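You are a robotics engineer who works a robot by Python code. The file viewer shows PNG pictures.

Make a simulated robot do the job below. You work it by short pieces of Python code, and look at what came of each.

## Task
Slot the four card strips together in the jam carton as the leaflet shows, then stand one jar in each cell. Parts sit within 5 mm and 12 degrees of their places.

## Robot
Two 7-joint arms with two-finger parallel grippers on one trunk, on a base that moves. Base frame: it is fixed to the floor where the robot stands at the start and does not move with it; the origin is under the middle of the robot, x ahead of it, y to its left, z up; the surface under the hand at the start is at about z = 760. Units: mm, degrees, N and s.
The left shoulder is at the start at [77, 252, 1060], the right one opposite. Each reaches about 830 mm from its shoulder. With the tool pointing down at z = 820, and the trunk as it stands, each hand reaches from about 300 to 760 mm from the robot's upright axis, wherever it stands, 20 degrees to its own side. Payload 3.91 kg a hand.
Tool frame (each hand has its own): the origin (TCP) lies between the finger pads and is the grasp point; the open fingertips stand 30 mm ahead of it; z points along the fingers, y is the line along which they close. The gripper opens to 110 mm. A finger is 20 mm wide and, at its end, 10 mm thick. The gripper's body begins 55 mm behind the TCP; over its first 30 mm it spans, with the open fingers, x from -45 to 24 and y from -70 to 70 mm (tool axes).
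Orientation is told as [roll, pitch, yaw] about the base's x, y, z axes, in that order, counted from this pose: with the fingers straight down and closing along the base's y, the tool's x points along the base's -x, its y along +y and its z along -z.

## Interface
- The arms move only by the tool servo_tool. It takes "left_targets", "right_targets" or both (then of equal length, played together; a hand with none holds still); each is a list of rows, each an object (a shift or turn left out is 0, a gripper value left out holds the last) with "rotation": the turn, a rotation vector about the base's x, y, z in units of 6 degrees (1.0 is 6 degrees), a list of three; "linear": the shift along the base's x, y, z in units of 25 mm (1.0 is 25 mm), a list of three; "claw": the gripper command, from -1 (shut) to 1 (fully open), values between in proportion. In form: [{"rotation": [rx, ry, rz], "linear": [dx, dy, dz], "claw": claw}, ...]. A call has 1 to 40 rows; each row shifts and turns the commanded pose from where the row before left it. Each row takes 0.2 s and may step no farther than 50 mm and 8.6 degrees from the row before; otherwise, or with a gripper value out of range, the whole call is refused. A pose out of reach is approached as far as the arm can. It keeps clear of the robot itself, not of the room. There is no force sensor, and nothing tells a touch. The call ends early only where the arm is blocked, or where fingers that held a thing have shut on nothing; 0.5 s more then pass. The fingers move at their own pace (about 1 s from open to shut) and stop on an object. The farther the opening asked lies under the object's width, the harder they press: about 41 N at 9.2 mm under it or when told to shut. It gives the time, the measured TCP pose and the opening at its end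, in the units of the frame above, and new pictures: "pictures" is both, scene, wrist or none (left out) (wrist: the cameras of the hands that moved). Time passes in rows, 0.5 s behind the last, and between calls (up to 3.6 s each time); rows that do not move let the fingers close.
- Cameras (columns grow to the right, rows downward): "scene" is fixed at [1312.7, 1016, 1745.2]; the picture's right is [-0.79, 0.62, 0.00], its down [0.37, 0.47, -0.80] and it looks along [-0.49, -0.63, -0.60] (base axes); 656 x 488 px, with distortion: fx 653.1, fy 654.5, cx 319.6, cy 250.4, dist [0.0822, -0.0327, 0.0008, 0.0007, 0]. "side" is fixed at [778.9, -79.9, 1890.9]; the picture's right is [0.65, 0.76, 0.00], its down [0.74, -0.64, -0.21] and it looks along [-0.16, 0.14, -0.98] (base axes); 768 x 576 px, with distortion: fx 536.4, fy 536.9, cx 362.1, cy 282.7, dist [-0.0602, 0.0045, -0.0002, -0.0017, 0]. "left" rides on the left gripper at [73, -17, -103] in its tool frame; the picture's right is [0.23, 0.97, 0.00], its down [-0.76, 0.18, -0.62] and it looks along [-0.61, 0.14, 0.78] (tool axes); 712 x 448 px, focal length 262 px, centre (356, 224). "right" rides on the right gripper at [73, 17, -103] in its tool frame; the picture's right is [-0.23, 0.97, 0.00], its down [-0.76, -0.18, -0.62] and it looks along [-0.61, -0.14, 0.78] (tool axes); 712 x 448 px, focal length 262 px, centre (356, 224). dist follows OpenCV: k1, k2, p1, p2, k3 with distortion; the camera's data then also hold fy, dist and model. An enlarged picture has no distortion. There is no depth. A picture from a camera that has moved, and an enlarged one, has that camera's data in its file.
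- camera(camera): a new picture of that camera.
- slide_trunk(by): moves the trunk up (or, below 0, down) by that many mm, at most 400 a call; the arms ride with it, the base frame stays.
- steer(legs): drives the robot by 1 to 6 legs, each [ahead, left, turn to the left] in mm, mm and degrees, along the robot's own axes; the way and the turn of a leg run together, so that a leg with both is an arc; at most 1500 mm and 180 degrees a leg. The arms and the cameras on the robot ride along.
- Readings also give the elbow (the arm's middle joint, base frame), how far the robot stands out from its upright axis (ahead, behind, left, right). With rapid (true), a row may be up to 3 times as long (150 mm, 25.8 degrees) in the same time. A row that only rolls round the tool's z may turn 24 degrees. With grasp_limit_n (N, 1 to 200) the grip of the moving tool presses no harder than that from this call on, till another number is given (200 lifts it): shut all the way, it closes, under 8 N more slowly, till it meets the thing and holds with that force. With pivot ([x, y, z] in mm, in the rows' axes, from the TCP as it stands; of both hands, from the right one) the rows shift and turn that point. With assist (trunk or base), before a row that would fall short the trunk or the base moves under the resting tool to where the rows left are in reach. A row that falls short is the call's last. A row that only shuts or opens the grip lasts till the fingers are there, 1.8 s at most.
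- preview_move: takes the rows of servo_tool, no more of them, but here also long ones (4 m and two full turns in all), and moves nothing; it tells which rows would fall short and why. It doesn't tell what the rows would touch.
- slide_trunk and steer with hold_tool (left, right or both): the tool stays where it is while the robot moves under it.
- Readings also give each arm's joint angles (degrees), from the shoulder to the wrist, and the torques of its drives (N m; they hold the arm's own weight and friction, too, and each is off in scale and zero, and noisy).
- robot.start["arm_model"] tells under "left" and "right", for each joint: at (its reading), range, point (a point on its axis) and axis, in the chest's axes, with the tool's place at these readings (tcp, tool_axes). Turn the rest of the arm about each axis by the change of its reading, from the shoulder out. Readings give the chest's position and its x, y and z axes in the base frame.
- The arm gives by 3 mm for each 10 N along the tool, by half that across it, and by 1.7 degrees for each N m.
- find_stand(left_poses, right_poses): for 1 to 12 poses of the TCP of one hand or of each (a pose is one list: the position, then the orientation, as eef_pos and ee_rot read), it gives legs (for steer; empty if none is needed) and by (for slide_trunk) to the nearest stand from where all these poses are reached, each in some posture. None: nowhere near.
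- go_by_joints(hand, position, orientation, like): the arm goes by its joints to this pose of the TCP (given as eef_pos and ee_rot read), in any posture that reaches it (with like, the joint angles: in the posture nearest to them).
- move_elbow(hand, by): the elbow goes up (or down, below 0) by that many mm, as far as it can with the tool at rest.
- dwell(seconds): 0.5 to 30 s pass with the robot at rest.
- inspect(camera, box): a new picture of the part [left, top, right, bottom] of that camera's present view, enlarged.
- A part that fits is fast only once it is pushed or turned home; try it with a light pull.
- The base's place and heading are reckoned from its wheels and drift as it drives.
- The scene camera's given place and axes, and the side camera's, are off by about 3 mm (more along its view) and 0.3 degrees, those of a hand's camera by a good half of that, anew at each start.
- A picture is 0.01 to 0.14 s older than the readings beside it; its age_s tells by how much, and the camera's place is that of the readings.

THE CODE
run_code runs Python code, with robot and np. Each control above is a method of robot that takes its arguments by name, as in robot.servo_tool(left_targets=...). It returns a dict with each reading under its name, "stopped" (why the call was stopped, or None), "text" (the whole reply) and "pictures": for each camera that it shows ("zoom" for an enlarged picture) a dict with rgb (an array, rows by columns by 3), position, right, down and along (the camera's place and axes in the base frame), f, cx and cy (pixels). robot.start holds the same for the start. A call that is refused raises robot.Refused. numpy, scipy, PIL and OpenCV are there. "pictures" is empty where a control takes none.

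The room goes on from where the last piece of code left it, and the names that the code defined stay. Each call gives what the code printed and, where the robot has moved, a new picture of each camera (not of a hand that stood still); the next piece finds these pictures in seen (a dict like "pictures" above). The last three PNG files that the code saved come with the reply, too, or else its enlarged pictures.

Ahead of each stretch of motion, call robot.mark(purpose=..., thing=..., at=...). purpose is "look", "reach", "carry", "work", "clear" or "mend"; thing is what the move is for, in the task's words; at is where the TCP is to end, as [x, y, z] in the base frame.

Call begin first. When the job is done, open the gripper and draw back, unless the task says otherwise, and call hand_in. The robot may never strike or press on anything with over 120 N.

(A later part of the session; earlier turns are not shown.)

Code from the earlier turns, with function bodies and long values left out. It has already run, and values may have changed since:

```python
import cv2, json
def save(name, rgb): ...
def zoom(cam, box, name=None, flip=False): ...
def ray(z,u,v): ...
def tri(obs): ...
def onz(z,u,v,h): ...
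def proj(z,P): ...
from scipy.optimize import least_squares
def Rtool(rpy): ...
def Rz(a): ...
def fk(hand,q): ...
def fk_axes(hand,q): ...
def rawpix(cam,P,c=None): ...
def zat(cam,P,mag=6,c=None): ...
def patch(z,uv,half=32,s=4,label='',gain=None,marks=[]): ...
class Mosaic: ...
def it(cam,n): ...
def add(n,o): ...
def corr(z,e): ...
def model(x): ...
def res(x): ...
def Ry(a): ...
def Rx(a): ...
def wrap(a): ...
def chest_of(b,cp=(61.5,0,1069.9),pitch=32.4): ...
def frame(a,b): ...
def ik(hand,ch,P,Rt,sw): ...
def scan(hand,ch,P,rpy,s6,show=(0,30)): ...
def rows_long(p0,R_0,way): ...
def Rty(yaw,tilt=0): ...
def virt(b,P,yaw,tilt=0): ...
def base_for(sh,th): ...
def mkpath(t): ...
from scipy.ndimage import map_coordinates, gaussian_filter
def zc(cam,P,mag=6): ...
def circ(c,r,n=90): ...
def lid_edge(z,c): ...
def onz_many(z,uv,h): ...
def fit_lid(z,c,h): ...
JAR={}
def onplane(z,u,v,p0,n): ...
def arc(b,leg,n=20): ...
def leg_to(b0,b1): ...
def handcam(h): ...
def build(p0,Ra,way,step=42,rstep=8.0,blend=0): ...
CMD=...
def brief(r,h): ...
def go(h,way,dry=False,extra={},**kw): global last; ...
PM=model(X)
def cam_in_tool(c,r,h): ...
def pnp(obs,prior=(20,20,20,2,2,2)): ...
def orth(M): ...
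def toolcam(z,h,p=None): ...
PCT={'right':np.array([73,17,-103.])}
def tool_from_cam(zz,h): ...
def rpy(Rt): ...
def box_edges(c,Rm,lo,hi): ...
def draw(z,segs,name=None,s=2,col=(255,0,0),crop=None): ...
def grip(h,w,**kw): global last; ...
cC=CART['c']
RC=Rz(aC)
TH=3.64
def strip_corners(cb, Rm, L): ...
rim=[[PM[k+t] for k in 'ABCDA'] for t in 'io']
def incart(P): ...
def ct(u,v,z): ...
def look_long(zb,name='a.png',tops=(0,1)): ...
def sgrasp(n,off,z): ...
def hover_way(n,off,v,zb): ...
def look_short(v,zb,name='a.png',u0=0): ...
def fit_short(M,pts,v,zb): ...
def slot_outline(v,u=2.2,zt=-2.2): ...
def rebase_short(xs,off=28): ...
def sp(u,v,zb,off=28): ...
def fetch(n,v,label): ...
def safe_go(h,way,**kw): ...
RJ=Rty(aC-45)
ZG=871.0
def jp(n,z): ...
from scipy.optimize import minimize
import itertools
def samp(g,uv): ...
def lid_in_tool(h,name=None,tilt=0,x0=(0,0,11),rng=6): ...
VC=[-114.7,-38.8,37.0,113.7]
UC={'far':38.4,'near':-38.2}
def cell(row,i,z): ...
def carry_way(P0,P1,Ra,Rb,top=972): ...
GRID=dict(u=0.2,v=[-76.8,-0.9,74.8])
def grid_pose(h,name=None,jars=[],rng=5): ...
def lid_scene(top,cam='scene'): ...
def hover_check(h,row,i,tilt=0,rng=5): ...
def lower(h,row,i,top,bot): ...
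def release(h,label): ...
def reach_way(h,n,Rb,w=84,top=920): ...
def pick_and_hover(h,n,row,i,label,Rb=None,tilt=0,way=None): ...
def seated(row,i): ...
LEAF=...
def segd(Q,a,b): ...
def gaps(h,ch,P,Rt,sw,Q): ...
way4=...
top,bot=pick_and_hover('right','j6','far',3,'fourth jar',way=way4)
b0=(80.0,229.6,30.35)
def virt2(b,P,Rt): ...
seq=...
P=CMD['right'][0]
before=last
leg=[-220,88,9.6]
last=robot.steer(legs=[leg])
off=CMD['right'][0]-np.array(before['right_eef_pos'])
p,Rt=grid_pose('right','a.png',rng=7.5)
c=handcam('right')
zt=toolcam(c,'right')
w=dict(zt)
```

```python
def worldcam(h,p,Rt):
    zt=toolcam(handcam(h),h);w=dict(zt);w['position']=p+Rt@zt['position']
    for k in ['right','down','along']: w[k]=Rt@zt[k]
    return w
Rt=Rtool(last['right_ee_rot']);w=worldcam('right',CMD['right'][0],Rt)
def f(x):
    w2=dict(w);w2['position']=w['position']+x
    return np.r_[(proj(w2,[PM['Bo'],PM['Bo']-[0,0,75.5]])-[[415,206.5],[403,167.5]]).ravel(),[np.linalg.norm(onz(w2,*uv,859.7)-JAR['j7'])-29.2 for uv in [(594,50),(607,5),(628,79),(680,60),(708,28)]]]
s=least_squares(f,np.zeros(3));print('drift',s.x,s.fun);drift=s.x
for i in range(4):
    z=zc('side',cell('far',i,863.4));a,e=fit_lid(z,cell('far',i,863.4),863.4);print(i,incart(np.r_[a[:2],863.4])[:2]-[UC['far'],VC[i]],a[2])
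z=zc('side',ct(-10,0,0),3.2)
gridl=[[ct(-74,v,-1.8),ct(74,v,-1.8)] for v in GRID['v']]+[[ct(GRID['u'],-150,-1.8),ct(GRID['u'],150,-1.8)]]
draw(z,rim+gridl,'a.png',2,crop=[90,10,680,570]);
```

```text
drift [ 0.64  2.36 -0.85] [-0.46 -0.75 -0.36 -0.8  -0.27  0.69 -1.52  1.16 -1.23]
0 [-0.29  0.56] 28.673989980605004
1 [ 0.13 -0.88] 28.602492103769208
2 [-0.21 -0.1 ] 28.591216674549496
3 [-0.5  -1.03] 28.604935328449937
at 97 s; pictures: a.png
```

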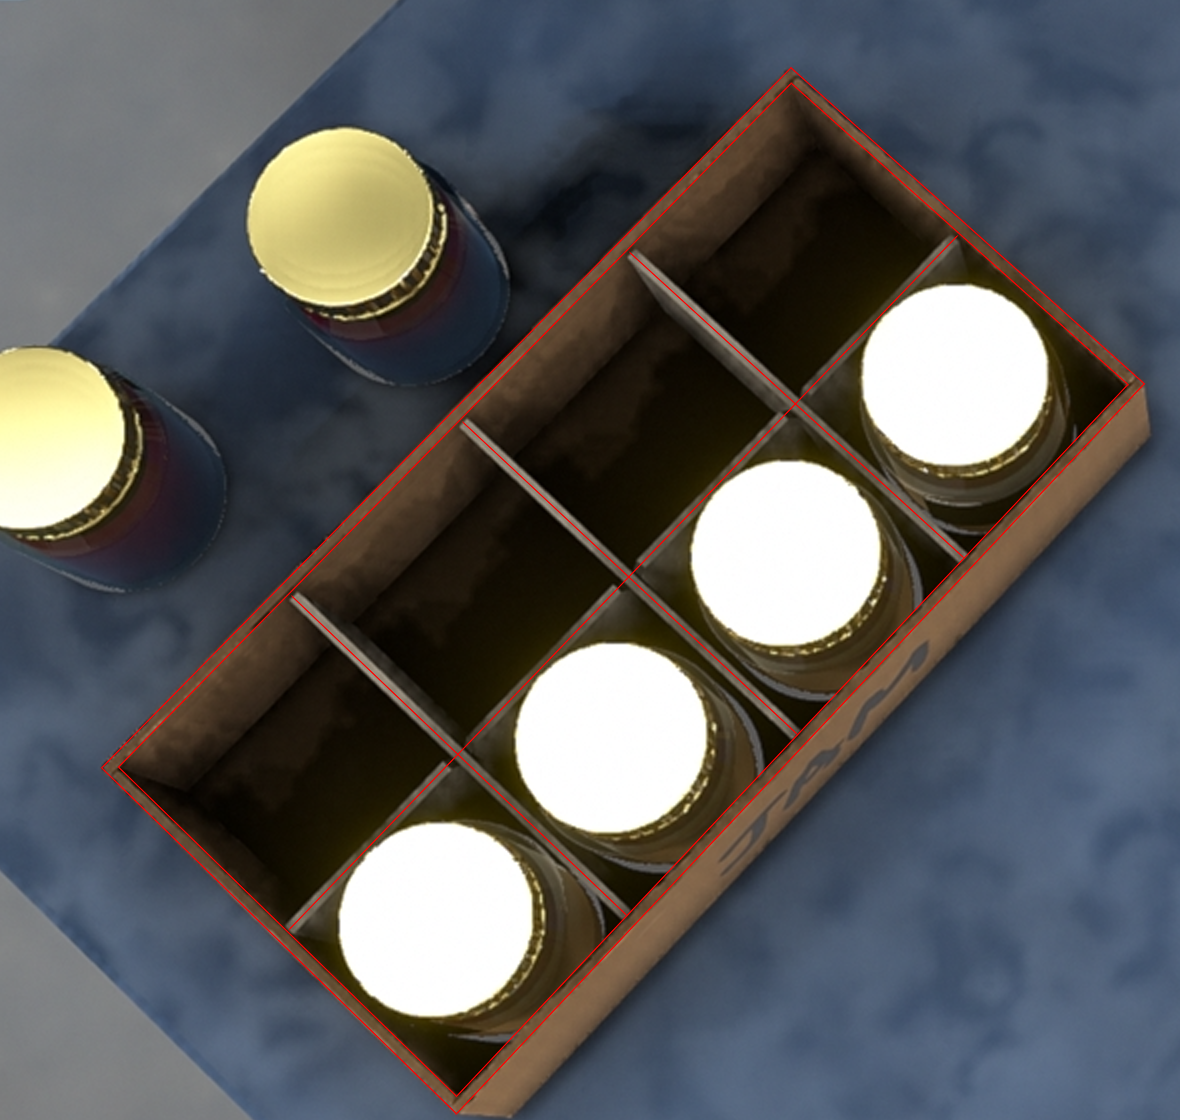

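```python
CMD['right'][0]=CMD['right'][0]+[0.5,2.3,0]
PLACED=[]
for i in range(4):
    z=zc('side',cell('far',i,863.4));a,e=fit_lid(z,cell('far',i,863.4),863.4);PLACED.append(np.r_[a[:2],863.4])
VC=[-114.3,-38.4,37.3,113.8]
def grid_pose(h,name=None,rng=5):
    z=toolcam(handcam(h),h);Rt=Rtool(last[h+'_ee_rot']);p0=CMD[h][0];pc=p0+Rt@PCT[h];cu=incart(pc);im=z['rgb'].astype(float)
    P=[];N=[];K=[]
    for v in GRID['v']:
        s_=np.sign(v-cu[1])
        for u in np.r_[-70:-8:2.,10:71:2.]: P.append([u,v+s_*TH/2,-1.8]);N.append([0,s_,0]);K.append(0)
    s_=np.sign(GRID['u']-cu[0])
    for v in np.arange(-146,147,2.):
        if min(abs(v-np.array(GRID['v'])))>9: P.append([GRID['u']+s_*TH/2,v,-1.8]);N.append([s_,0,0]);K.append(0)
    for s_ in (-1,1):
        if s_*cu[0]<79:
            for v in np.arange(-150,151,3.): P.append([s_*78.3,v,-0.2]);N.append([s_,0,0]);K.append(1)
        if s_*cu[1]<152:
            for u in np.arange(-74,75,3.): P.append([u,s_*154.3,-0.2]);N.append([0,s_,0]);K.append(1)
    P=np.array(P)@RC.T+cC;N=np.array(N,float)@RC.T;K=np.array(K);ok=np.ones(len(P),bool)
    for j in PLACED:
        for hz in (836,850,864):
            q=P+(pc-P)*((hz-P[:,2])/(pc[2]-P[:,2]))[:,None];ok&=np.linalg.norm((q-j)[:,:2],axis=1)>33
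    P,N,K=P[ok],N[ok],K[ok]
    for j in PLACED: P=np.r_[P,circ(j,29.0,48)];N=np.r_[N,circ([0,0,0],1,48)];K=np.r_[K,np.zeros(48,int)]
    uv=proj(z,(P-p0)@Rt);ok=(uv[:,0]>8)&(uv[:,0]<704)&(uv[:,1]>6)&(uv[:,1]<300-0.145*uv[:,0])&((((P-pc)@Rt)@z['along'])>30)
    ok&=~((abs(uv[:,0]-352)<50)&(uv[:,1]>82))&~((abs(uv[:,0]-360)<66+0.9*(uv[:,1]-135))&(uv[:,1]>135))
    P,N,K,uv=P[ok],N[ok],K[ok],uv[ok];Tn=np.cross([0,0,1],N)
    t=proj(z,(P+Tn*.1-p0)@Rt)-uv;n=np.c_[t[:,1],-t[:,0]];n*=np.sign(np.sum(n*(proj(z,(P+N-p0)@Rt)-uv),1))[:,None];n/=np.linalg.norm(n,axis=1)[:,None]
    A=np.sqrt(im.mean(2))/4;B=2*(im[...,0]-im[...,2])/(im[...,0]+im[...,2]+20)
    def sc(x,a,b,w):
        q=proj(z,(P-p0-x)@Rt);d=np.where(K==0,samp(a,q-n*w)-samp(a,q+n*w),samp(b,q-n*w)-samp(b,q+n*w));return -np.mean(np.tanh(d))
    a,b=gaussian_filter(A,1.2),gaussian_filter(B,1.2)
    best=min((np.array(d) for d in itertools.product(np.arange(-rng,rng+.1,1.25),repeat=3)),key=lambda x:sc(x,a,b,1.5))
    a,b=gaussian_filter(A,0.7),gaussian_filter(B,0.7)
    res_=minimize(sc,best,args=(a,b,0.8),method='Nelder-Mead',options=dict(initial_simplex=best+np.r_[np.zeros((1,3)),np.eye(3)*0.6],xatol=0.02));x=res_.x
    print('TCP true - cmd (u,v,z)',RC.T@x,'score',round(-res_.fun,2),len(P))
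    if name:
        im2=draw(z,[],None,2)
        for q in proj(z,(P-p0-x)@Rt): cv2.circle(im2,tuple(np.round((q+.5)*2-.5).astype(int).tolist()),1,(255,0,0),-1)
        save(name,im2[:620])
    return p0+x,Rt
robot.mark(purpose='reach',thing='fifth jar',at=jp('j2',ZG).tolist())
safe_go('right',reach_way('right','j2',RJ)[2:],blend=0.8)
lt=lid_in_tool('right','c.png')
```

```text
t 98.7 stopped None pos [371.7, -110.4, 867.7] rot [-0.2, -0.3, -38.0] w 83.3 
 cmd [ 370.75 -112.02  871.  ] q [-45.7, 54.3, 83.8, 128.8, -93.5, 97.3, -98.7] 
 tq [-0.45, 3.75, 8.08, 0.39, 0.12, 0.04, -0.04] elbow [130.1, -295.1, 1022.2] chest [-104.5, 212.7, 1072.8]
lid in tool [ 0.  0. 11.] 70.0
at 99 s; pictures: scene, right, side, c.png
```

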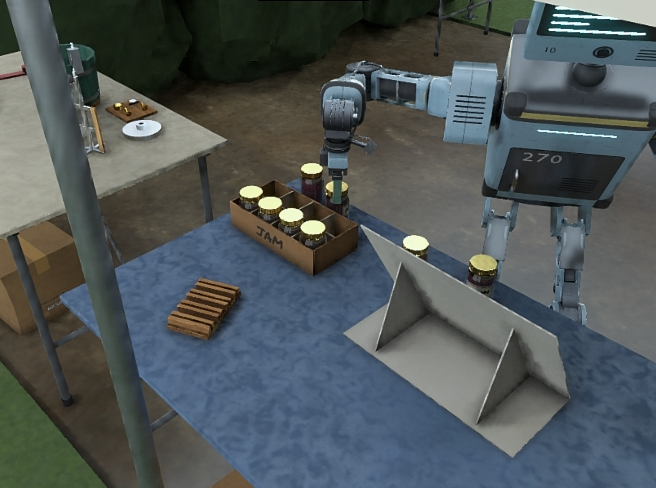

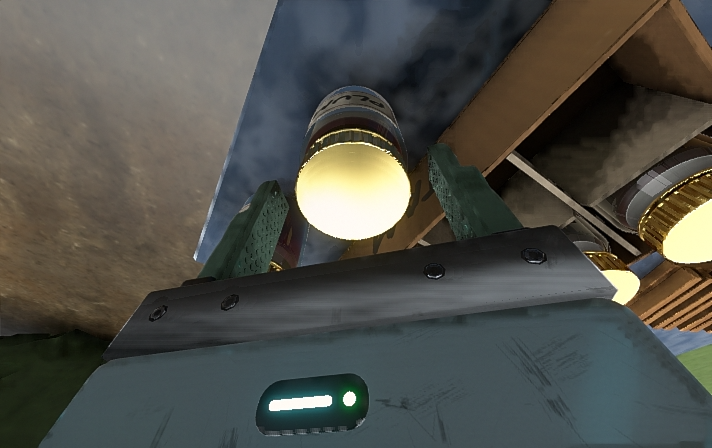

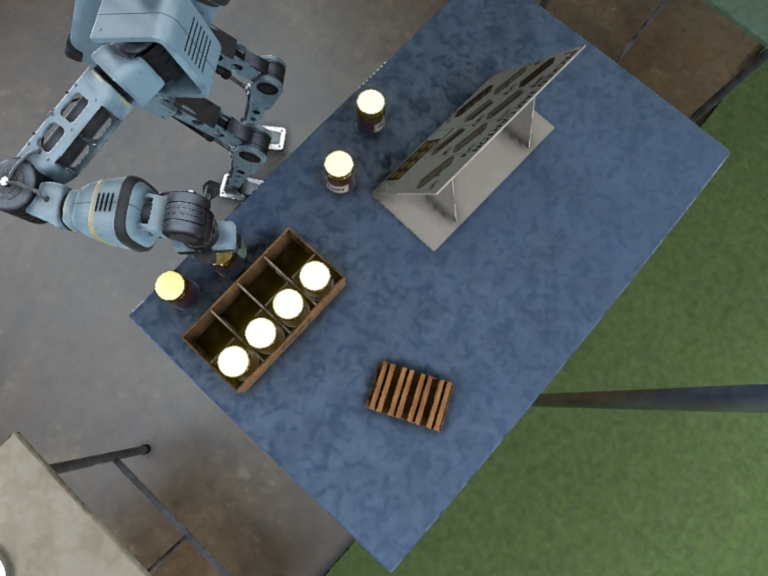

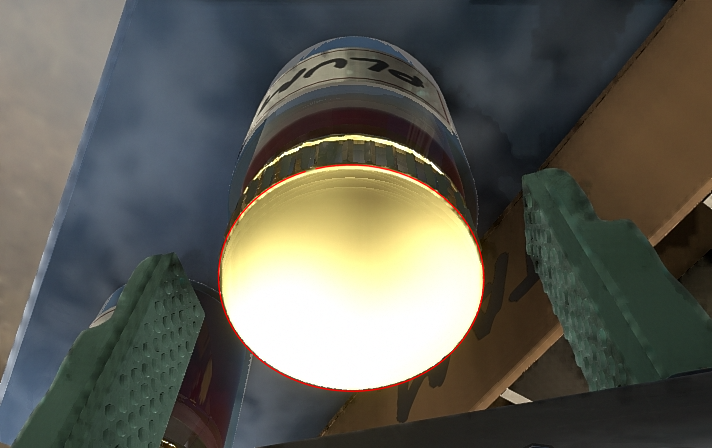

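```python
top,bot=pick_and_hover('right','j2','near',1,'fifth jar')
```

```text
lid in tool [ 0.   0.  11.8] 70.0
t 100.6 stopped None pos [371.9, -110.7, 869.0] rot [-0.1, -0.2, -38.0] w 57.5 
 cmd [ 370.75 -112.02  871.  ] q [-45.6, 54.3, 83.8, 128.6, -93.4, 97.3, -98.9] 
 tq [-0.81, 4.37, 8.23, -0.44, -0.13, -0.28, -0.08] elbow [125.5, -298.1, 1019.6] chest [-104.6, 212.7, 1072.8]
t 103.4 stopped None pos [480.9, -155.6, 949.7] rot [0.2, -0.1, -38.1] w 57.5 
 cmd [ 479.84 -157.21  953.  ] q [-49.8, 69.1, 98.6, 100.4, -90.1, 106.0, -112.7] 
 tq [3.58, 3.17, 10.41, -0.08, 0.12, 0.04, -0.11] elbow [208.5, -275.0, 1055.3] chest [-103.8, 211.8, 1073.6]
lid in tool [-0.53 -0.9  13.32] 58.2
TCP true - cmd (u,v,z) [ 1.6  -1.14 -1.37] score 0.57 224
hand cam only [  1.39  -2.14 102.4 ] both: lid [  0.55  -0.87 105.49] foot [ 0.91 -0.75  6.99]
at 103 s; pictures: scene, right, side, a.png, b.png
```

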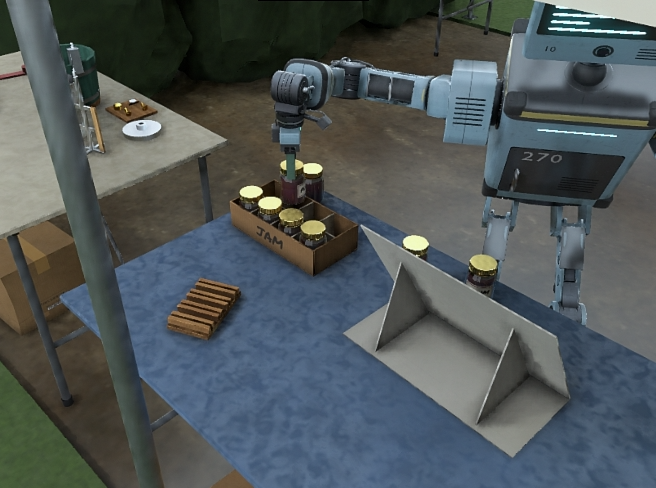

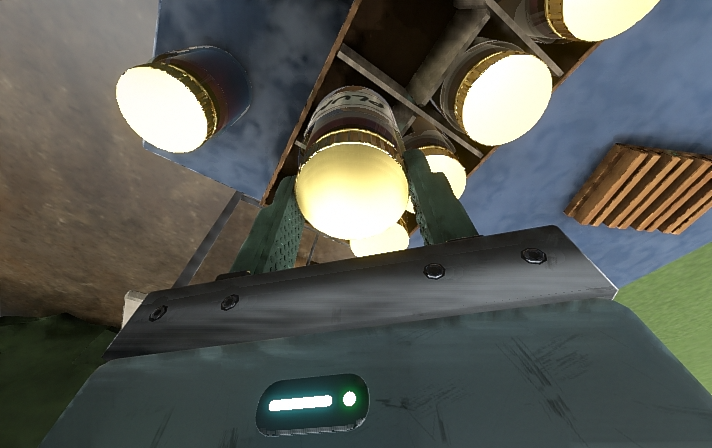

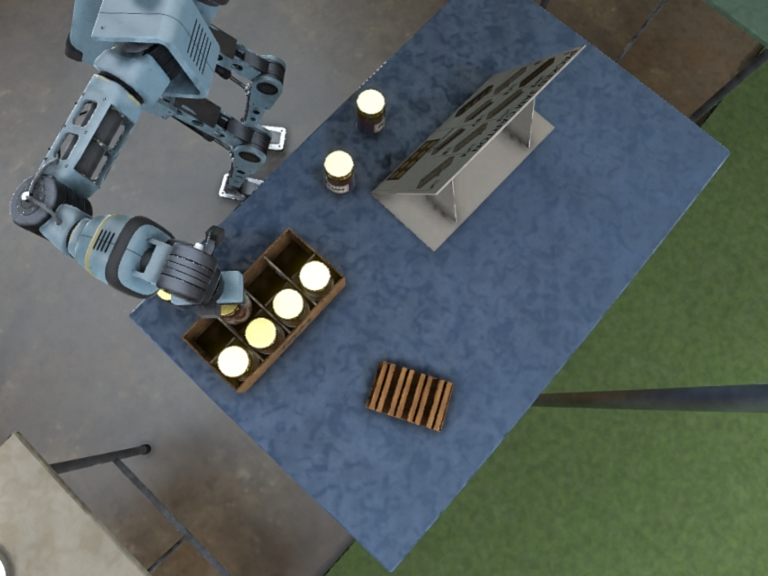

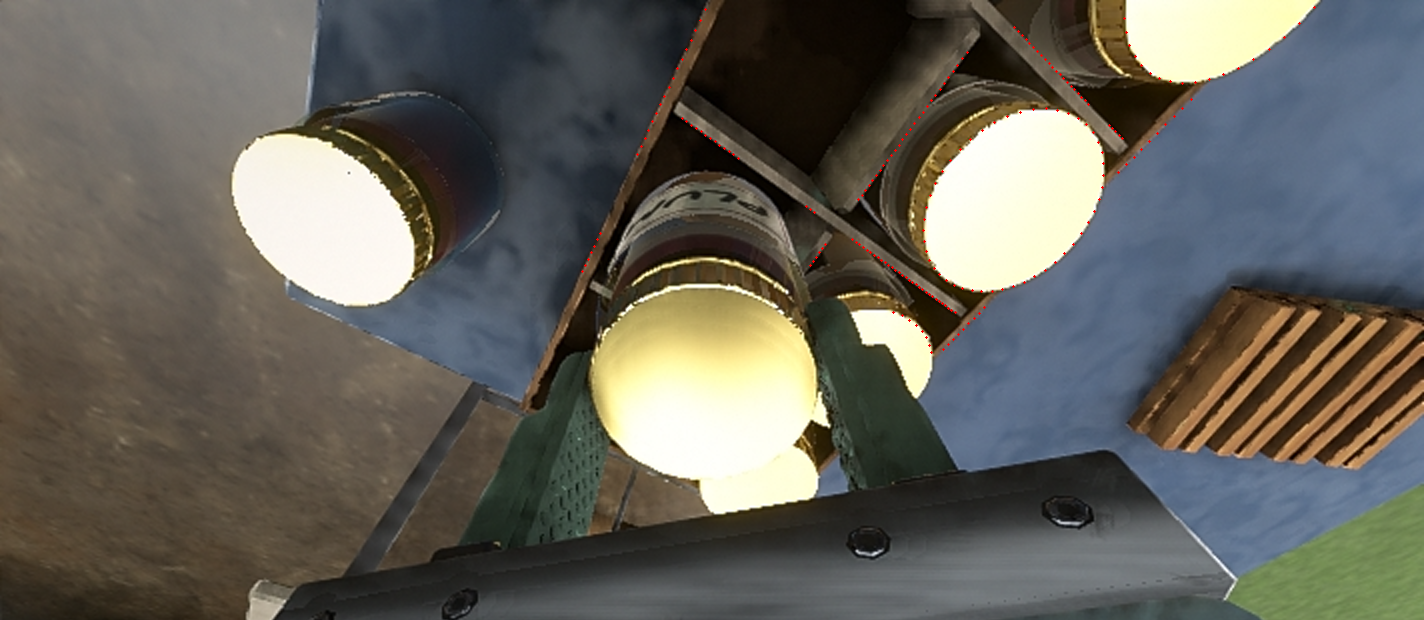

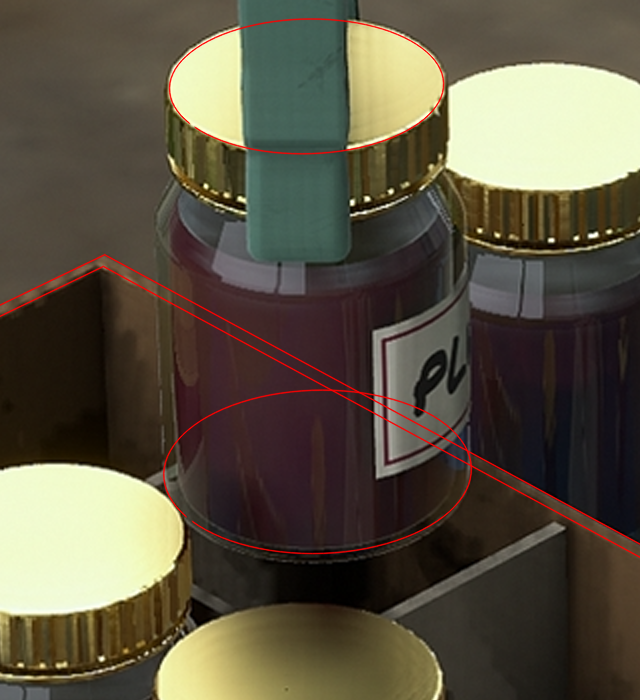

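```python
lower('right','near',1,top,bot);seated('near',1);PLACED.append(cell('near',1,863.4))
release('right','fifth jar')
robot.mark(purpose='reach',thing='sixth jar',at=jp('j1',ZG).tolist())
safe_go('right',reach_way('right','j1',RJ),blend=0.8)
top,bot=pick_and_hover('right','j1','near',0,'sixth jar')
```

```text
t 105.4 stopped None pos [480.9, -154.0, 872.8] rot [0.1, -0.2, -38.1] w 57.5 
 cmd [ 479.02 -156.5   874.  ] q [-46.3, 66.9, 83.4, 102.2, -93.7, 94.7, -112.7] 
 tq [1.83, 4.43, 9.35, 0.0, 0.09, -0.04, -0.09] elbow [200.8, -276.0, 1038.9] chest [-104.2, 212.0, 1073.6]
lid off in scene view (right,down) [ 0.35 -0.26]
t 105.9 stopped None pos [478.9, -153.0, 872.6] rot [0.0, -0.2, -37.9] w 79.3 
 cmd [ 479.43 -156.86  874.  ] q [-46.4, 66.8, 83.3, 102.5, -93.8, 94.5, -112.6] 
 tq [2.45, 3.48, 9.04, 0.14, 0.15, -0.08, -0.15] elbow [202.0, -279.1, 1038.6] chest [-104.1, 211.9, 1073.6]
t 108.0 stopped None pos [366.0, -225.8, 869.4] rot [0.0, -0.2, -37.9] w 84.3 
 cmd [ 363.95 -228.17  871.  ] q [-43.4, 43.6, 86.1, 116.4, -97.0, 100.1, -122.3] 
 tq [-3.33, 4.61, 8.29, 0.87, -0.04, -0.11, -0.01] elbow [68.5, -298.7, 1009.1] chest [-104.6, 211.8, 1077.4]
lid in tool [-1.33  0.09 12.42] 70.0
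t 109.4 stopped None pos [365.9, -225.7, 869.5] rot [0.0, -0.2, -37.9] w 57.4 
 cmd [ 363.95 -228.17  871.  ] q [-43.4, 43.5, 86.1, 116.4, -97.0, 100.0, -122.3] 
 tq [-4.22, 4.42, 8.39, 0.43, 0.07, -0.04, -0.09] elbow [68.5, -298.7, 1009.1] chest [-104.7, 211.9, 1077.5]
t 111.6 stopped None pos [490.5, -230.3, 950.8] rot [0.0, -0.2, -37.9] w 57.4 
 cmd [ 488.94 -232.57  953.  ] q [-51.1, 67.0, 100.4, 89.0, -93.2, 106.2, -126.7] 
 tq [2.01, 2.75, 9.93, 0.59, 0.0, -0.02, -0.13] elbow [198.7, -279.6, 1057.2] chest [-103.0, 212.7, 1072.3]
lid in tool [-1.98 -0.99 13.88] 67.6
TCP true - cmd (u,v,z) [ 0.9  -0.91 -0.17] score 0.61 242
hand cam only [  1.64  -3.04 103.05] both: lid [  0.69  -1.51 105.16] foot [ 0.93 -1.75  6.66]
at 112 s; pictures: scene, right, side, c.png, a.png, b.png
```

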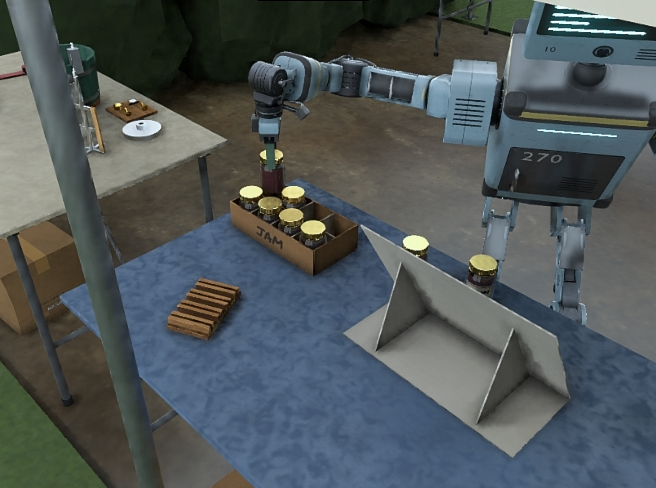

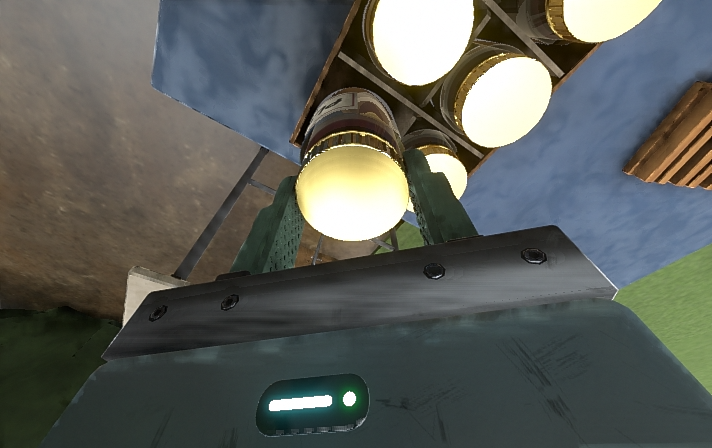

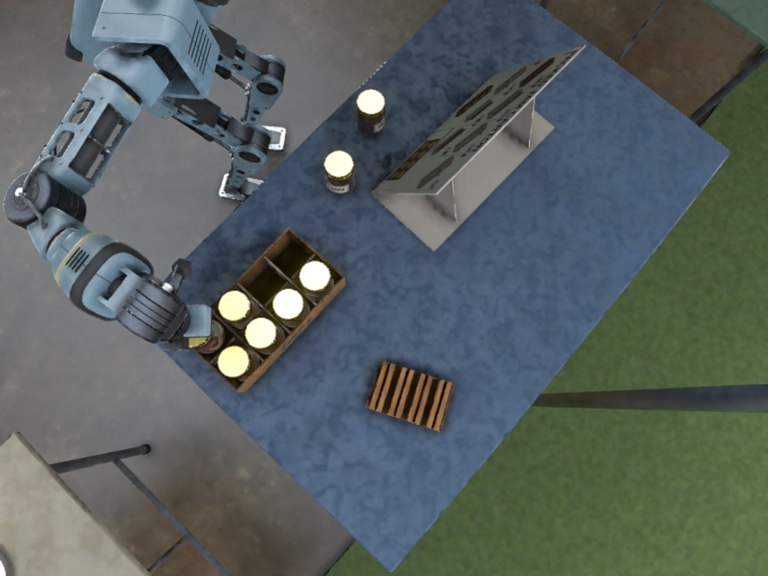

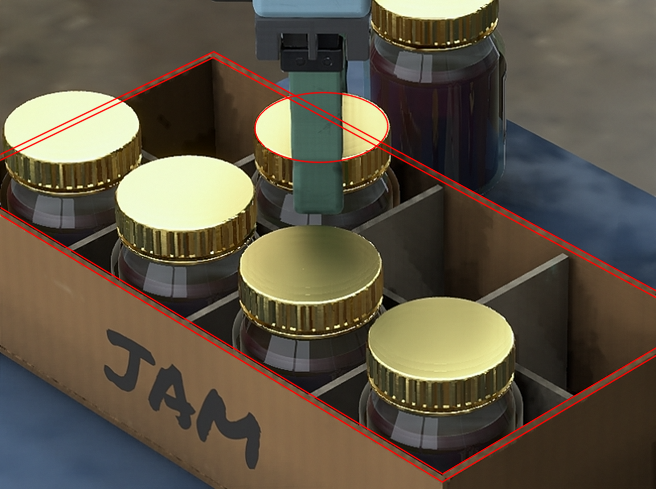

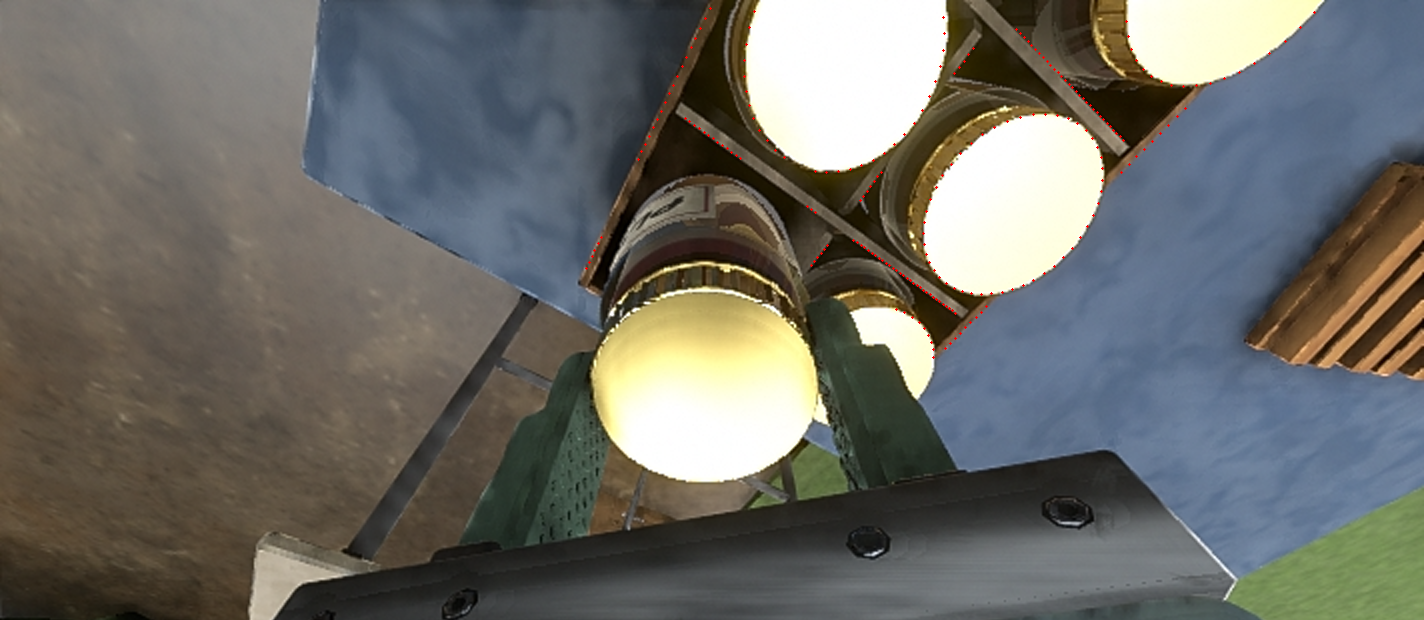

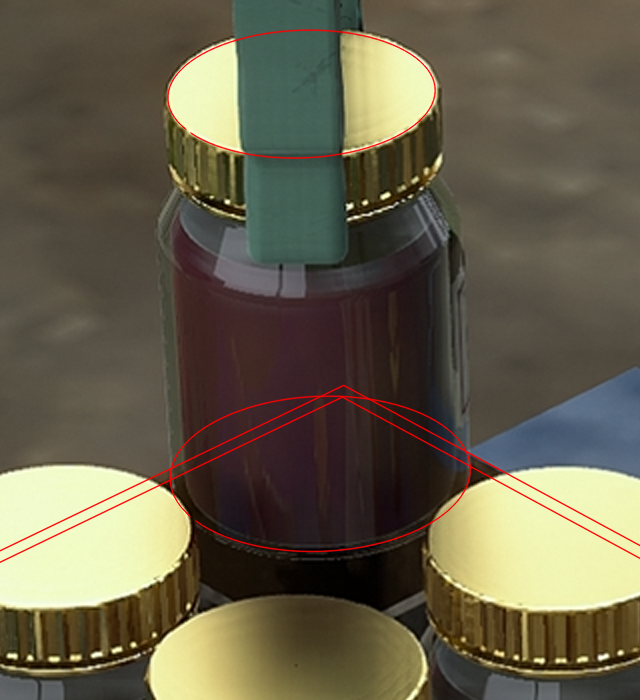

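```python
lower('right','near',0,top,bot);seated('near',0);PLACED.append(cell('near',0,863.4))
ch=(np.array(last['chest position']),np.array(last['chest axes']).T);gm=1e9
for P in [jp('j7',871),jp('j7',920),jp('j7',972),jp('j8',871),jp('j8',972),np.array([370,220,920.]),np.array([370,220,972.])]:
    g=gaps('right',ch,P,RJ,0,LEAF);gm=min(gm,min(g.values()))
print('least gap to leaflet',gm);assert gm>50
release('right','sixth jar')
robot.mark(purpose='reach',thing='seventh jar',at=jp('j7',ZG).tolist())
safe_go('right',reach_way('right','j7',RJ),blend=0.8)
top,bot=pick_and_hover('right','j7','near',2,'seventh jar')
```

```text
t 113.5 stopped None pos [489.5, -228.5, 872.7] rot [0.0, -0.2, -37.9] w 57.4 
 cmd [ 487.94 -231.04  874.33] q [-47.8, 64.5, 86.2, 91.4, -94.3, 94.9, -126.2] 
 tq [1.22, 4.2, 9.12, 0.11, 0.05, -0.23, -0.03] elbow [182.4, -279.1, 1039.6] chest [-104.0, 213.5, 1069.5]
lid off in scene view (right,down) [ 0.99 -0.05]
least gap to leaflet 87.28711218465126
t 114.3 stopped None pos [490.2, -227.8, 871.6] rot [0.0, -0.5, -38.2] w 80.8 
 cmd [ 488.44 -231.81  874.33] q [-47.7, 64.5, 86.0, 91.4, -94.4, 94.8, -125.8] 
 tq [0.93, 3.6, 9.05, -0.03, 0.03, 0.02, -0.08] elbow [182.4, -279.1, 1039.6] chest [-104.3, 213.6, 1069.4]
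t 118.0 stopped None pos [384.7, 194.6, 868.4] rot [0.0, -0.5, -38.3] w 84.4 
 cmd [385.83 192.04 871.  ] q [-46.5, 109.8, 76.9, 123.9, -88.7, 85.9, -48.4] 
 tq [12.06, 1.97, 8.72, -0.64, 0.0, 0.03, -0.15] elbow [372.3, -112.1, 1080.7] chest [-103.6, 213.0, 1070.3]
lid in tool [-0.55 -1.11 11.75] 68.3
t 119.1 stopped None pos [384.5, 194.4, 868.4] rot [0.1, -0.4, -38.2] w 57.2 
 cmd [385.83 192.04 871.  ] q [-46.6, 109.8, 76.9, 124.0, -88.7, 85.9, -48.4] 
 tq [12.26, 2.64, 8.33, -0.48, -0.04, -0.14, -0.09] elbow [370.0, -114.7, 1082.7] chest [-103.6, 213.0, 1070.3]
t 122.3 stopped None pos [470.0, -79.2, 951.0] rot [0.0, -0.4, -38.2] w 57.1 
 cmd [470.77 -82.06 953.  ] q [-33.6, 74.4, 86.6, 109.2, -90.0, 110.5, -98.0] 
 tq [5.03, 7.91, 9.51, 0.02, 0.03, -0.03, -0.01] elbow [242.0, -253.9, 1031.3] chest [-103.4, 214.0, 1068.3]
lid in tool [-1.04 -0.63 12.59] 54.4
TCP true - cmd (u,v,z) [-0.16  0.55 -1.53] score 0.54 201
hand cam only [  0.2   -0.69 102.98] both: lid [ -0.64   0.59 105.64] foot [-0.15  0.1   7.14]
at 122 s; pictures: scene, right, side, c.png, a.png, b.png
```

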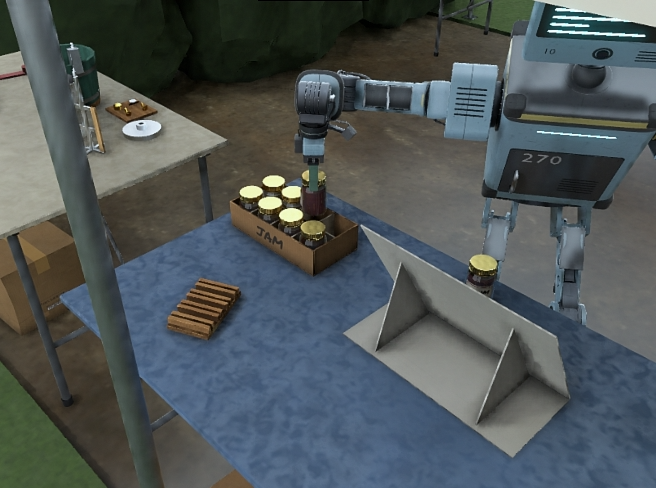

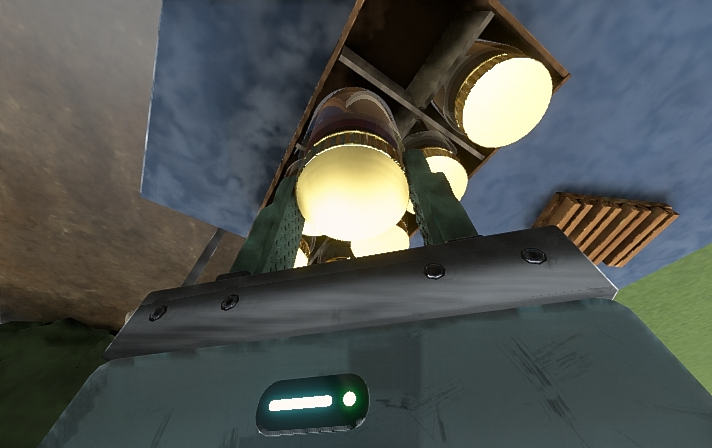

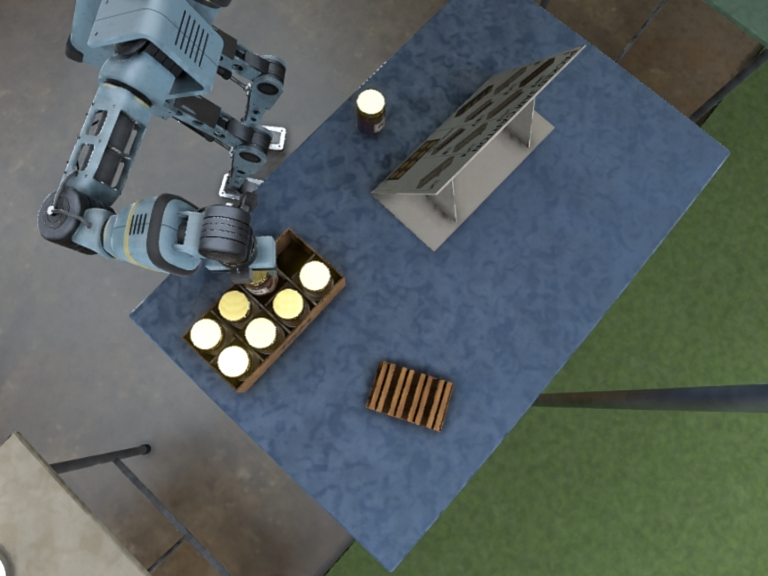

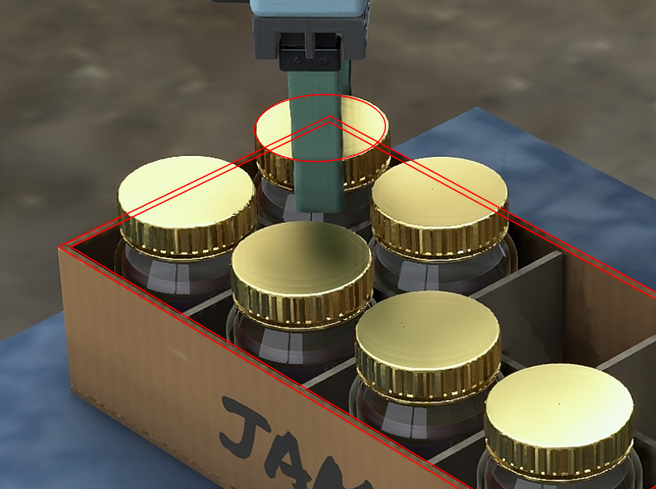

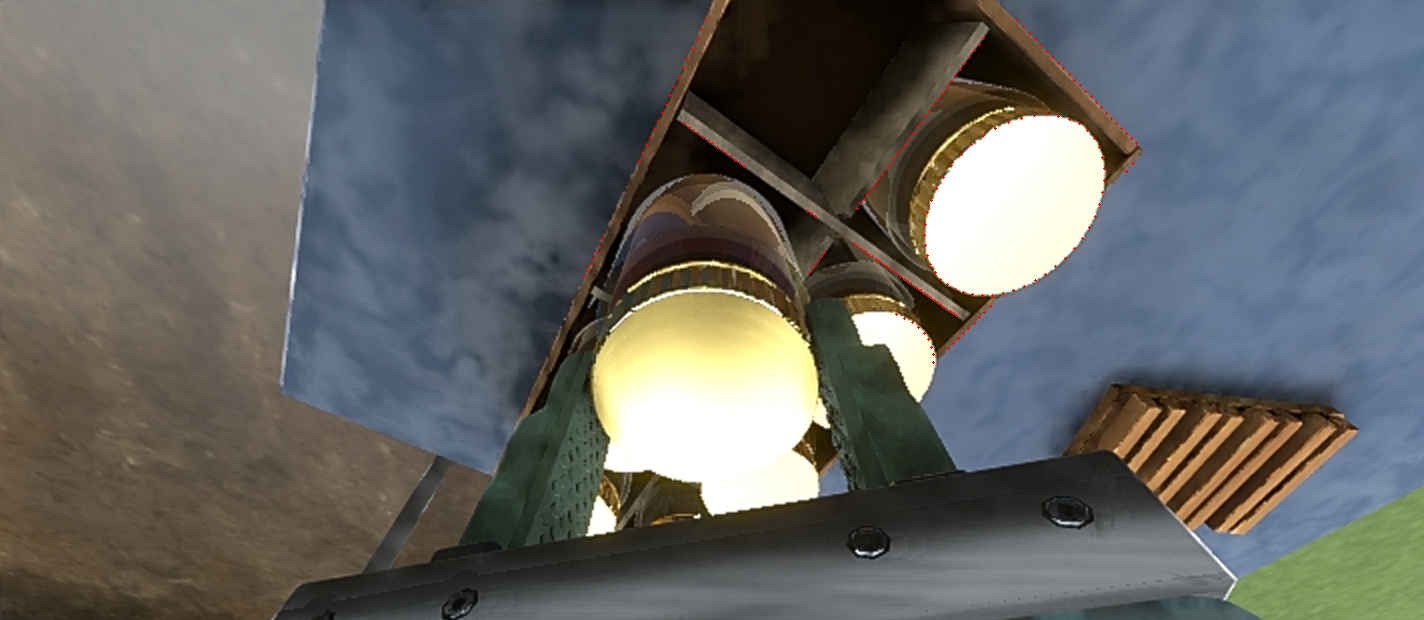

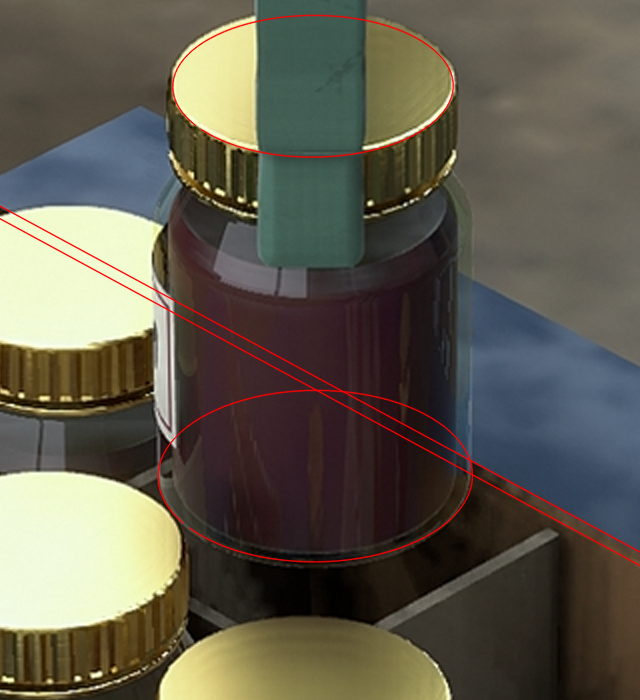

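```python
lower('right','near',2,top,bot);seated('near',2);PLACED.append(cell('near',2,863.4))
release('right','seventh jar')
robot.mark(purpose='reach',thing='eighth jar',at=jp('j8',ZG).tolist())
safe_go('right',reach_way('right','j8',RJ),blend=0.8)
top,bot=pick_and_hover('right','j8','near',3,'eighth jar')
```

```text
t 124.1 stopped None pos [470.6, -79.4, 872.0] rot [0.1, -0.4, -38.3] w 57.1 
 cmd [471.2  -82.36 873.85] q [-36.2, 71.3, 75.6, 110.8, -94.5, 97.7, -99.1] 
 tq [4.7, 8.17, 9.31, -0.07, 0.03, -0.23, -0.06] elbow [225.4, -261.6, 1021.4] chest [-103.7, 214.1, 1068.3]
lid off in scene view (right,down) [ 0.   -0.07]
t 124.7 stopped None pos [471.3, -78.3, 872.2] rot [0.1, -0.4, -38.3] w 80.1 
 cmd [470.99 -82.21 873.85] q [-36.3, 71.4, 75.4, 110.8, -94.6, 97.5, -99.0] 
 tq [3.8, 6.51, 8.83, 0.23, 0.02, -0.06, -0.09] elbow [225.4, -261.6, 1021.4] chest [-103.7, 214.2, 1068.3]
t 128.3 stopped None pos [319.9, 341.2, 868.3] rot [0.1, -0.4, -38.4] w 84.3 
 cmd [320.31 336.94 871.  ] q [-45.9, 138.3, 75.4, 114.6, -84.9, 80.6, -30.4] 
 tq [17.01, 1.3, 8.75, -1.3, 0.03, -0.08, -0.06] elbow [400.6, 45.1, 1106.8] chest [-104.7, 213.5, 1071.5]
lid in tool [-0.76 -1.49 11.25] 68.2
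t 129.6 stopped None pos [319.9, 338.9, 868.5] rot [0.1, -0.2, -38.2] w 57.8 
 cmd [320.31 336.94 871.  ] q [-45.8, 138.2, 75.4, 114.7, -85.0, 80.5, -30.4] 
 tq [16.89, 0.83, 8.81, -1.19, -0.09, -0.13, -0.03] elbow [399.4, 45.2, 1110.4] chest [-104.9, 213.4, 1071.5]
t 133.2 stopped None pos [460.7, -3.5, 950.9] rot [0.1, -0.2, -38.2] w 57.7 
 cmd [461.6   -6.11 953.  ] q [-31.8, 82.0, 81.6, 114.2, -86.4, 107.0, -84.8] 
 tq [8.09, 7.46, 9.28, -0.53, 0.02, -0.11, -0.04] elbow [276.6, -231.5, 1050.0] chest [-104.7, 212.5, 1069.9]
lid in tool [-1.75 -0.99 13.38] 53.8
TCP true - cmd (u,v,z) [ 0.71 -1.3  -2.08] score 0.49 37
hand cam only [  1.3   -3.26 101.63] both: lid [ -0.09  -0.94 105.14] foot [ 0.28 -1.07  6.64]
at 133 s; pictures: scene, right, side, c.png, a.png, b.png
```

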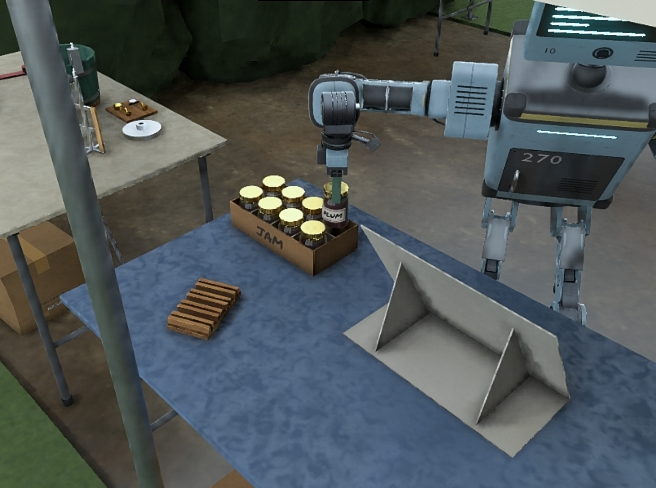

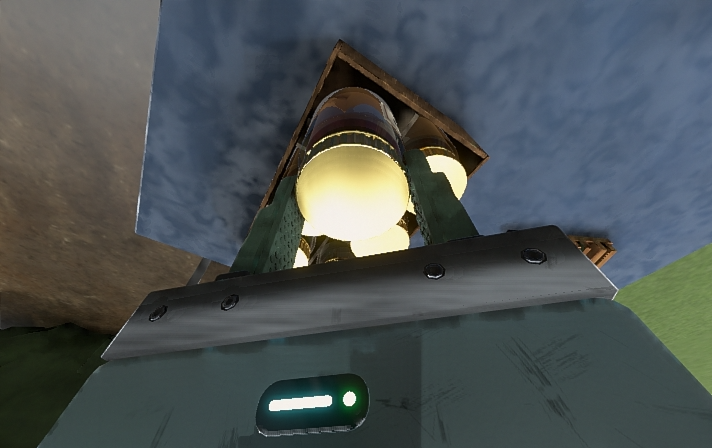

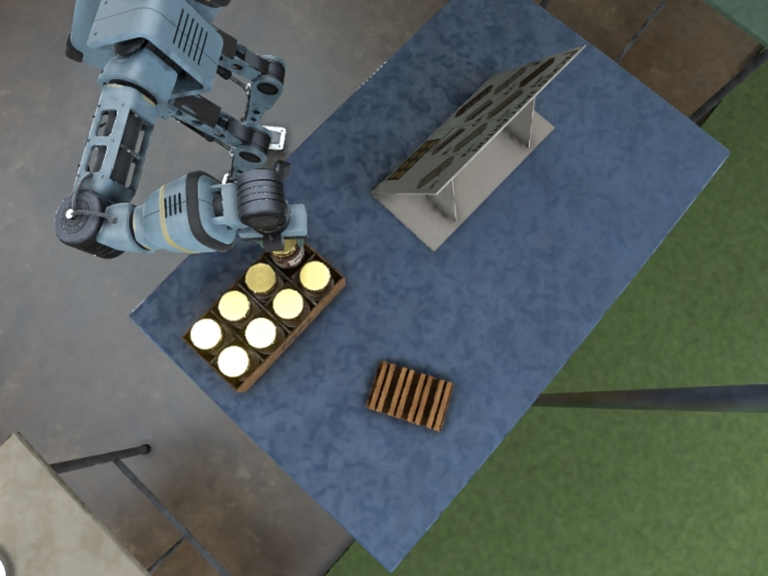

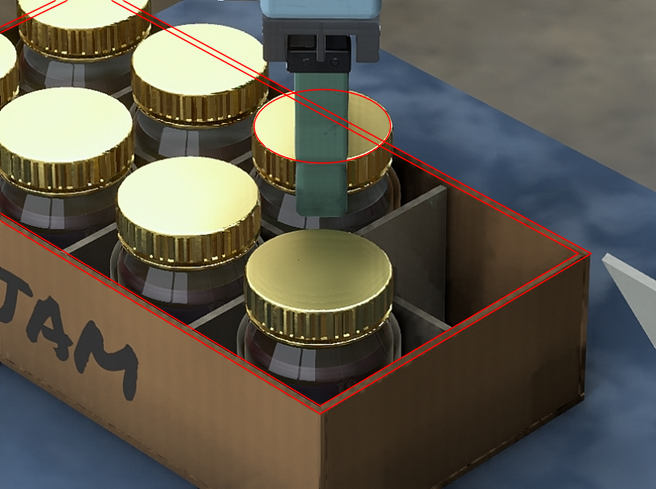

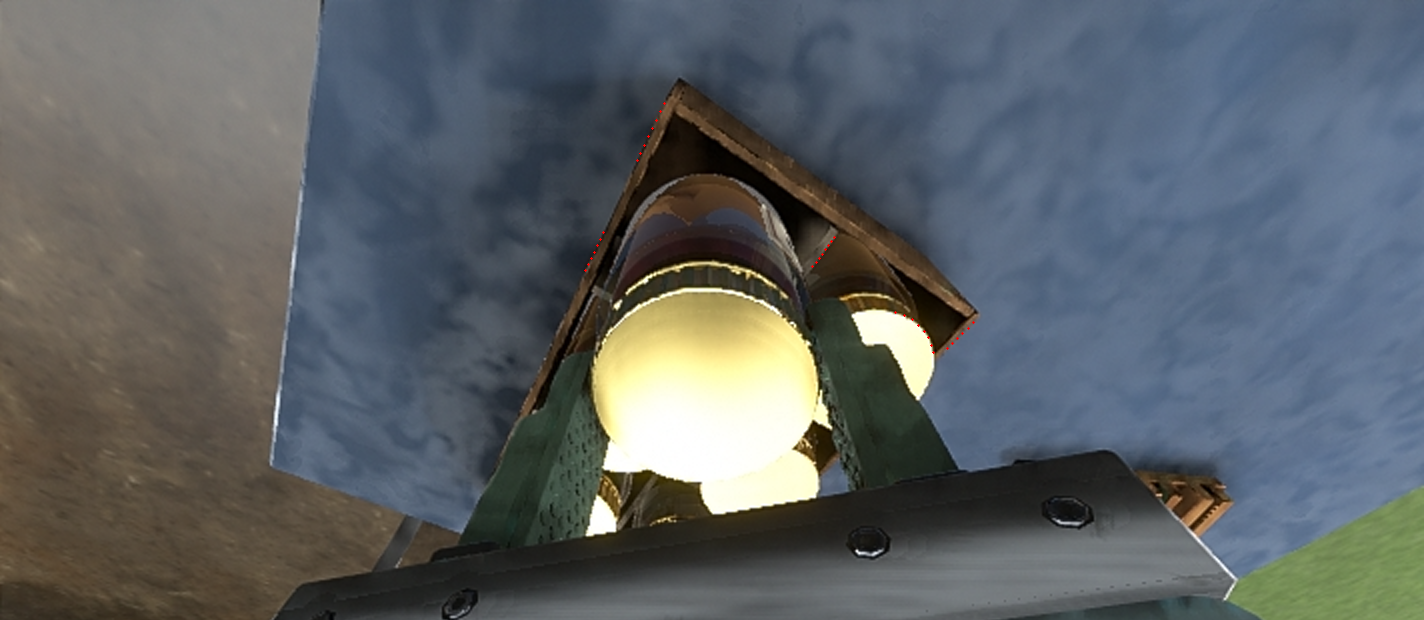

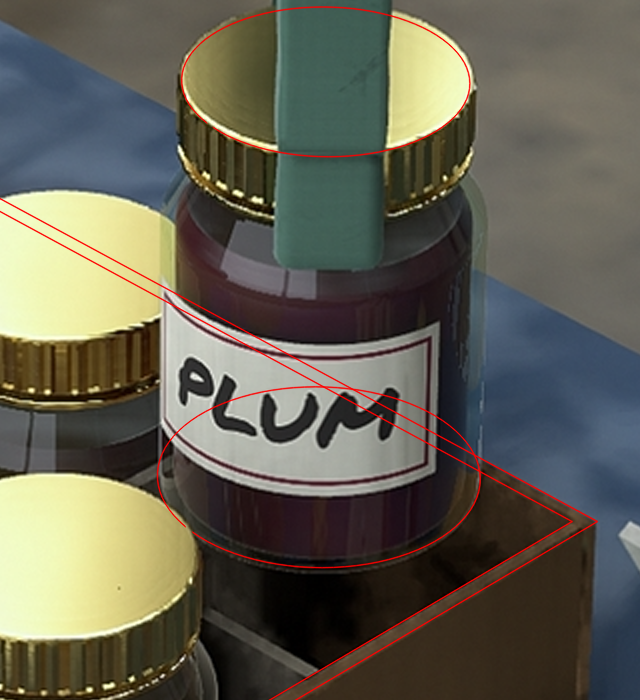

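```python
lower('right','near',3,top,bot);seated('near',3)
robot.mark(purpose='clear',thing='eighth jar',at=[380,30,975]);grip('right',80)
P=CMD['right'][0]
safe_go('right',[(np.r_[P[:2],908],RJ,84,18),(np.r_[P[:2]+[-8,4],935],RJ,110,30),([380,30,975],RJ,110,36)],blend=0.8)
for row,su in [('far',1),('near',-1)]:
    for i in range(4):
        c=cell(row,i,863.4);z1=zc('side',c);z2=zc('scene',c)
        a,_=fit_lid(z1,c,863.4);b,_=fit_lid(z2,c,863.4)
        x,e=tri([(z1,*proj(z1,[a[0],a[1],863.4])[0]),(z2,*proj(z2,[b[0],b[1],863.4])[0])])
        print(row,i,'off nominal',incart(x)[:2]-[su*37.9,(i-1.5)*75.7],'lid z',round(x[2],1))
z=zc('side',ct(0,0,0),3.2);draw(z,rim+gridl,'a.png',2,crop=[90,10,680,570]);
z=zc('scene',ct(0,0,-20),4);save('b.png',z['rgb'])
```

```text
t 135.1 stopped None pos [461.5, -2.8, 872.2] rot [0.1, -0.2, -38.2] w 57.7 
 cmd [461.39  -5.12 874.35] q [-35.9, 79.8, 71.8, 116.1, -92.3, 94.5, -85.3] 
 tq [6.3, 7.21, 8.55, 0.27, 0.0, -0.32, 0.01] elbow [266.9, -238.4, 1039.5] chest [-104.9, 212.6, 1070.0]
lid off in scene view (right,down) [0.98 0.48]
t 135.9 stopped None pos [460.9, -1.2, 871.3] rot [0.1, -0.3, -38.2] w 79.9 
 cmd [461.5   -5.62 874.35] q [-35.9, 79.8, 71.6, 116.2, -92.5, 94.3, -85.3] 
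 tq [5.79, 5.93, 8.33, 0.0, 0.12, 0.01, -0.1] elbow [266.9, -238.4, 1039.5] chest [-105.0, 212.6, 1069.9]
t 137.6 stopped None pos [379.5, 32.6, 972.0] rot [0.2, -0.6, -38.3] w 109.7 
 cmd [380.  30. 975.] q [-24.9, 81.6, 81.6, 130.6, -78.1, 111.1, -67.1] 
 tq [5.04, 8.49, 7.09, -1.69, 0.18, -0.09, -0.14] elbow [275.0, -233.0, 1045.6] chest [-105.1, 212.7, 1069.9]
far 0 off nominal [ 0.32 -0.73] lid z 863.5
far 1 off nominal [ 0.83 -1.94] lid z 863.7
far 2 off nominal [ 0.44 -1.05] lid z 863.6
far 3 off nominal [ 0.23 -1.04] lid z 863.7
near 0 off nominal [-0.58  0.13] lid z 863.5
near 1 off nominal [0.26 0.33] lid z 863.6
near 2 off nominal [ 0.24 -0.96] lid z 863.6
near 3 off nominal [-0.55  1.63] lid z 863.4
at 138 s; pictures: scene, right, side, c.png, a.png, b.png
```

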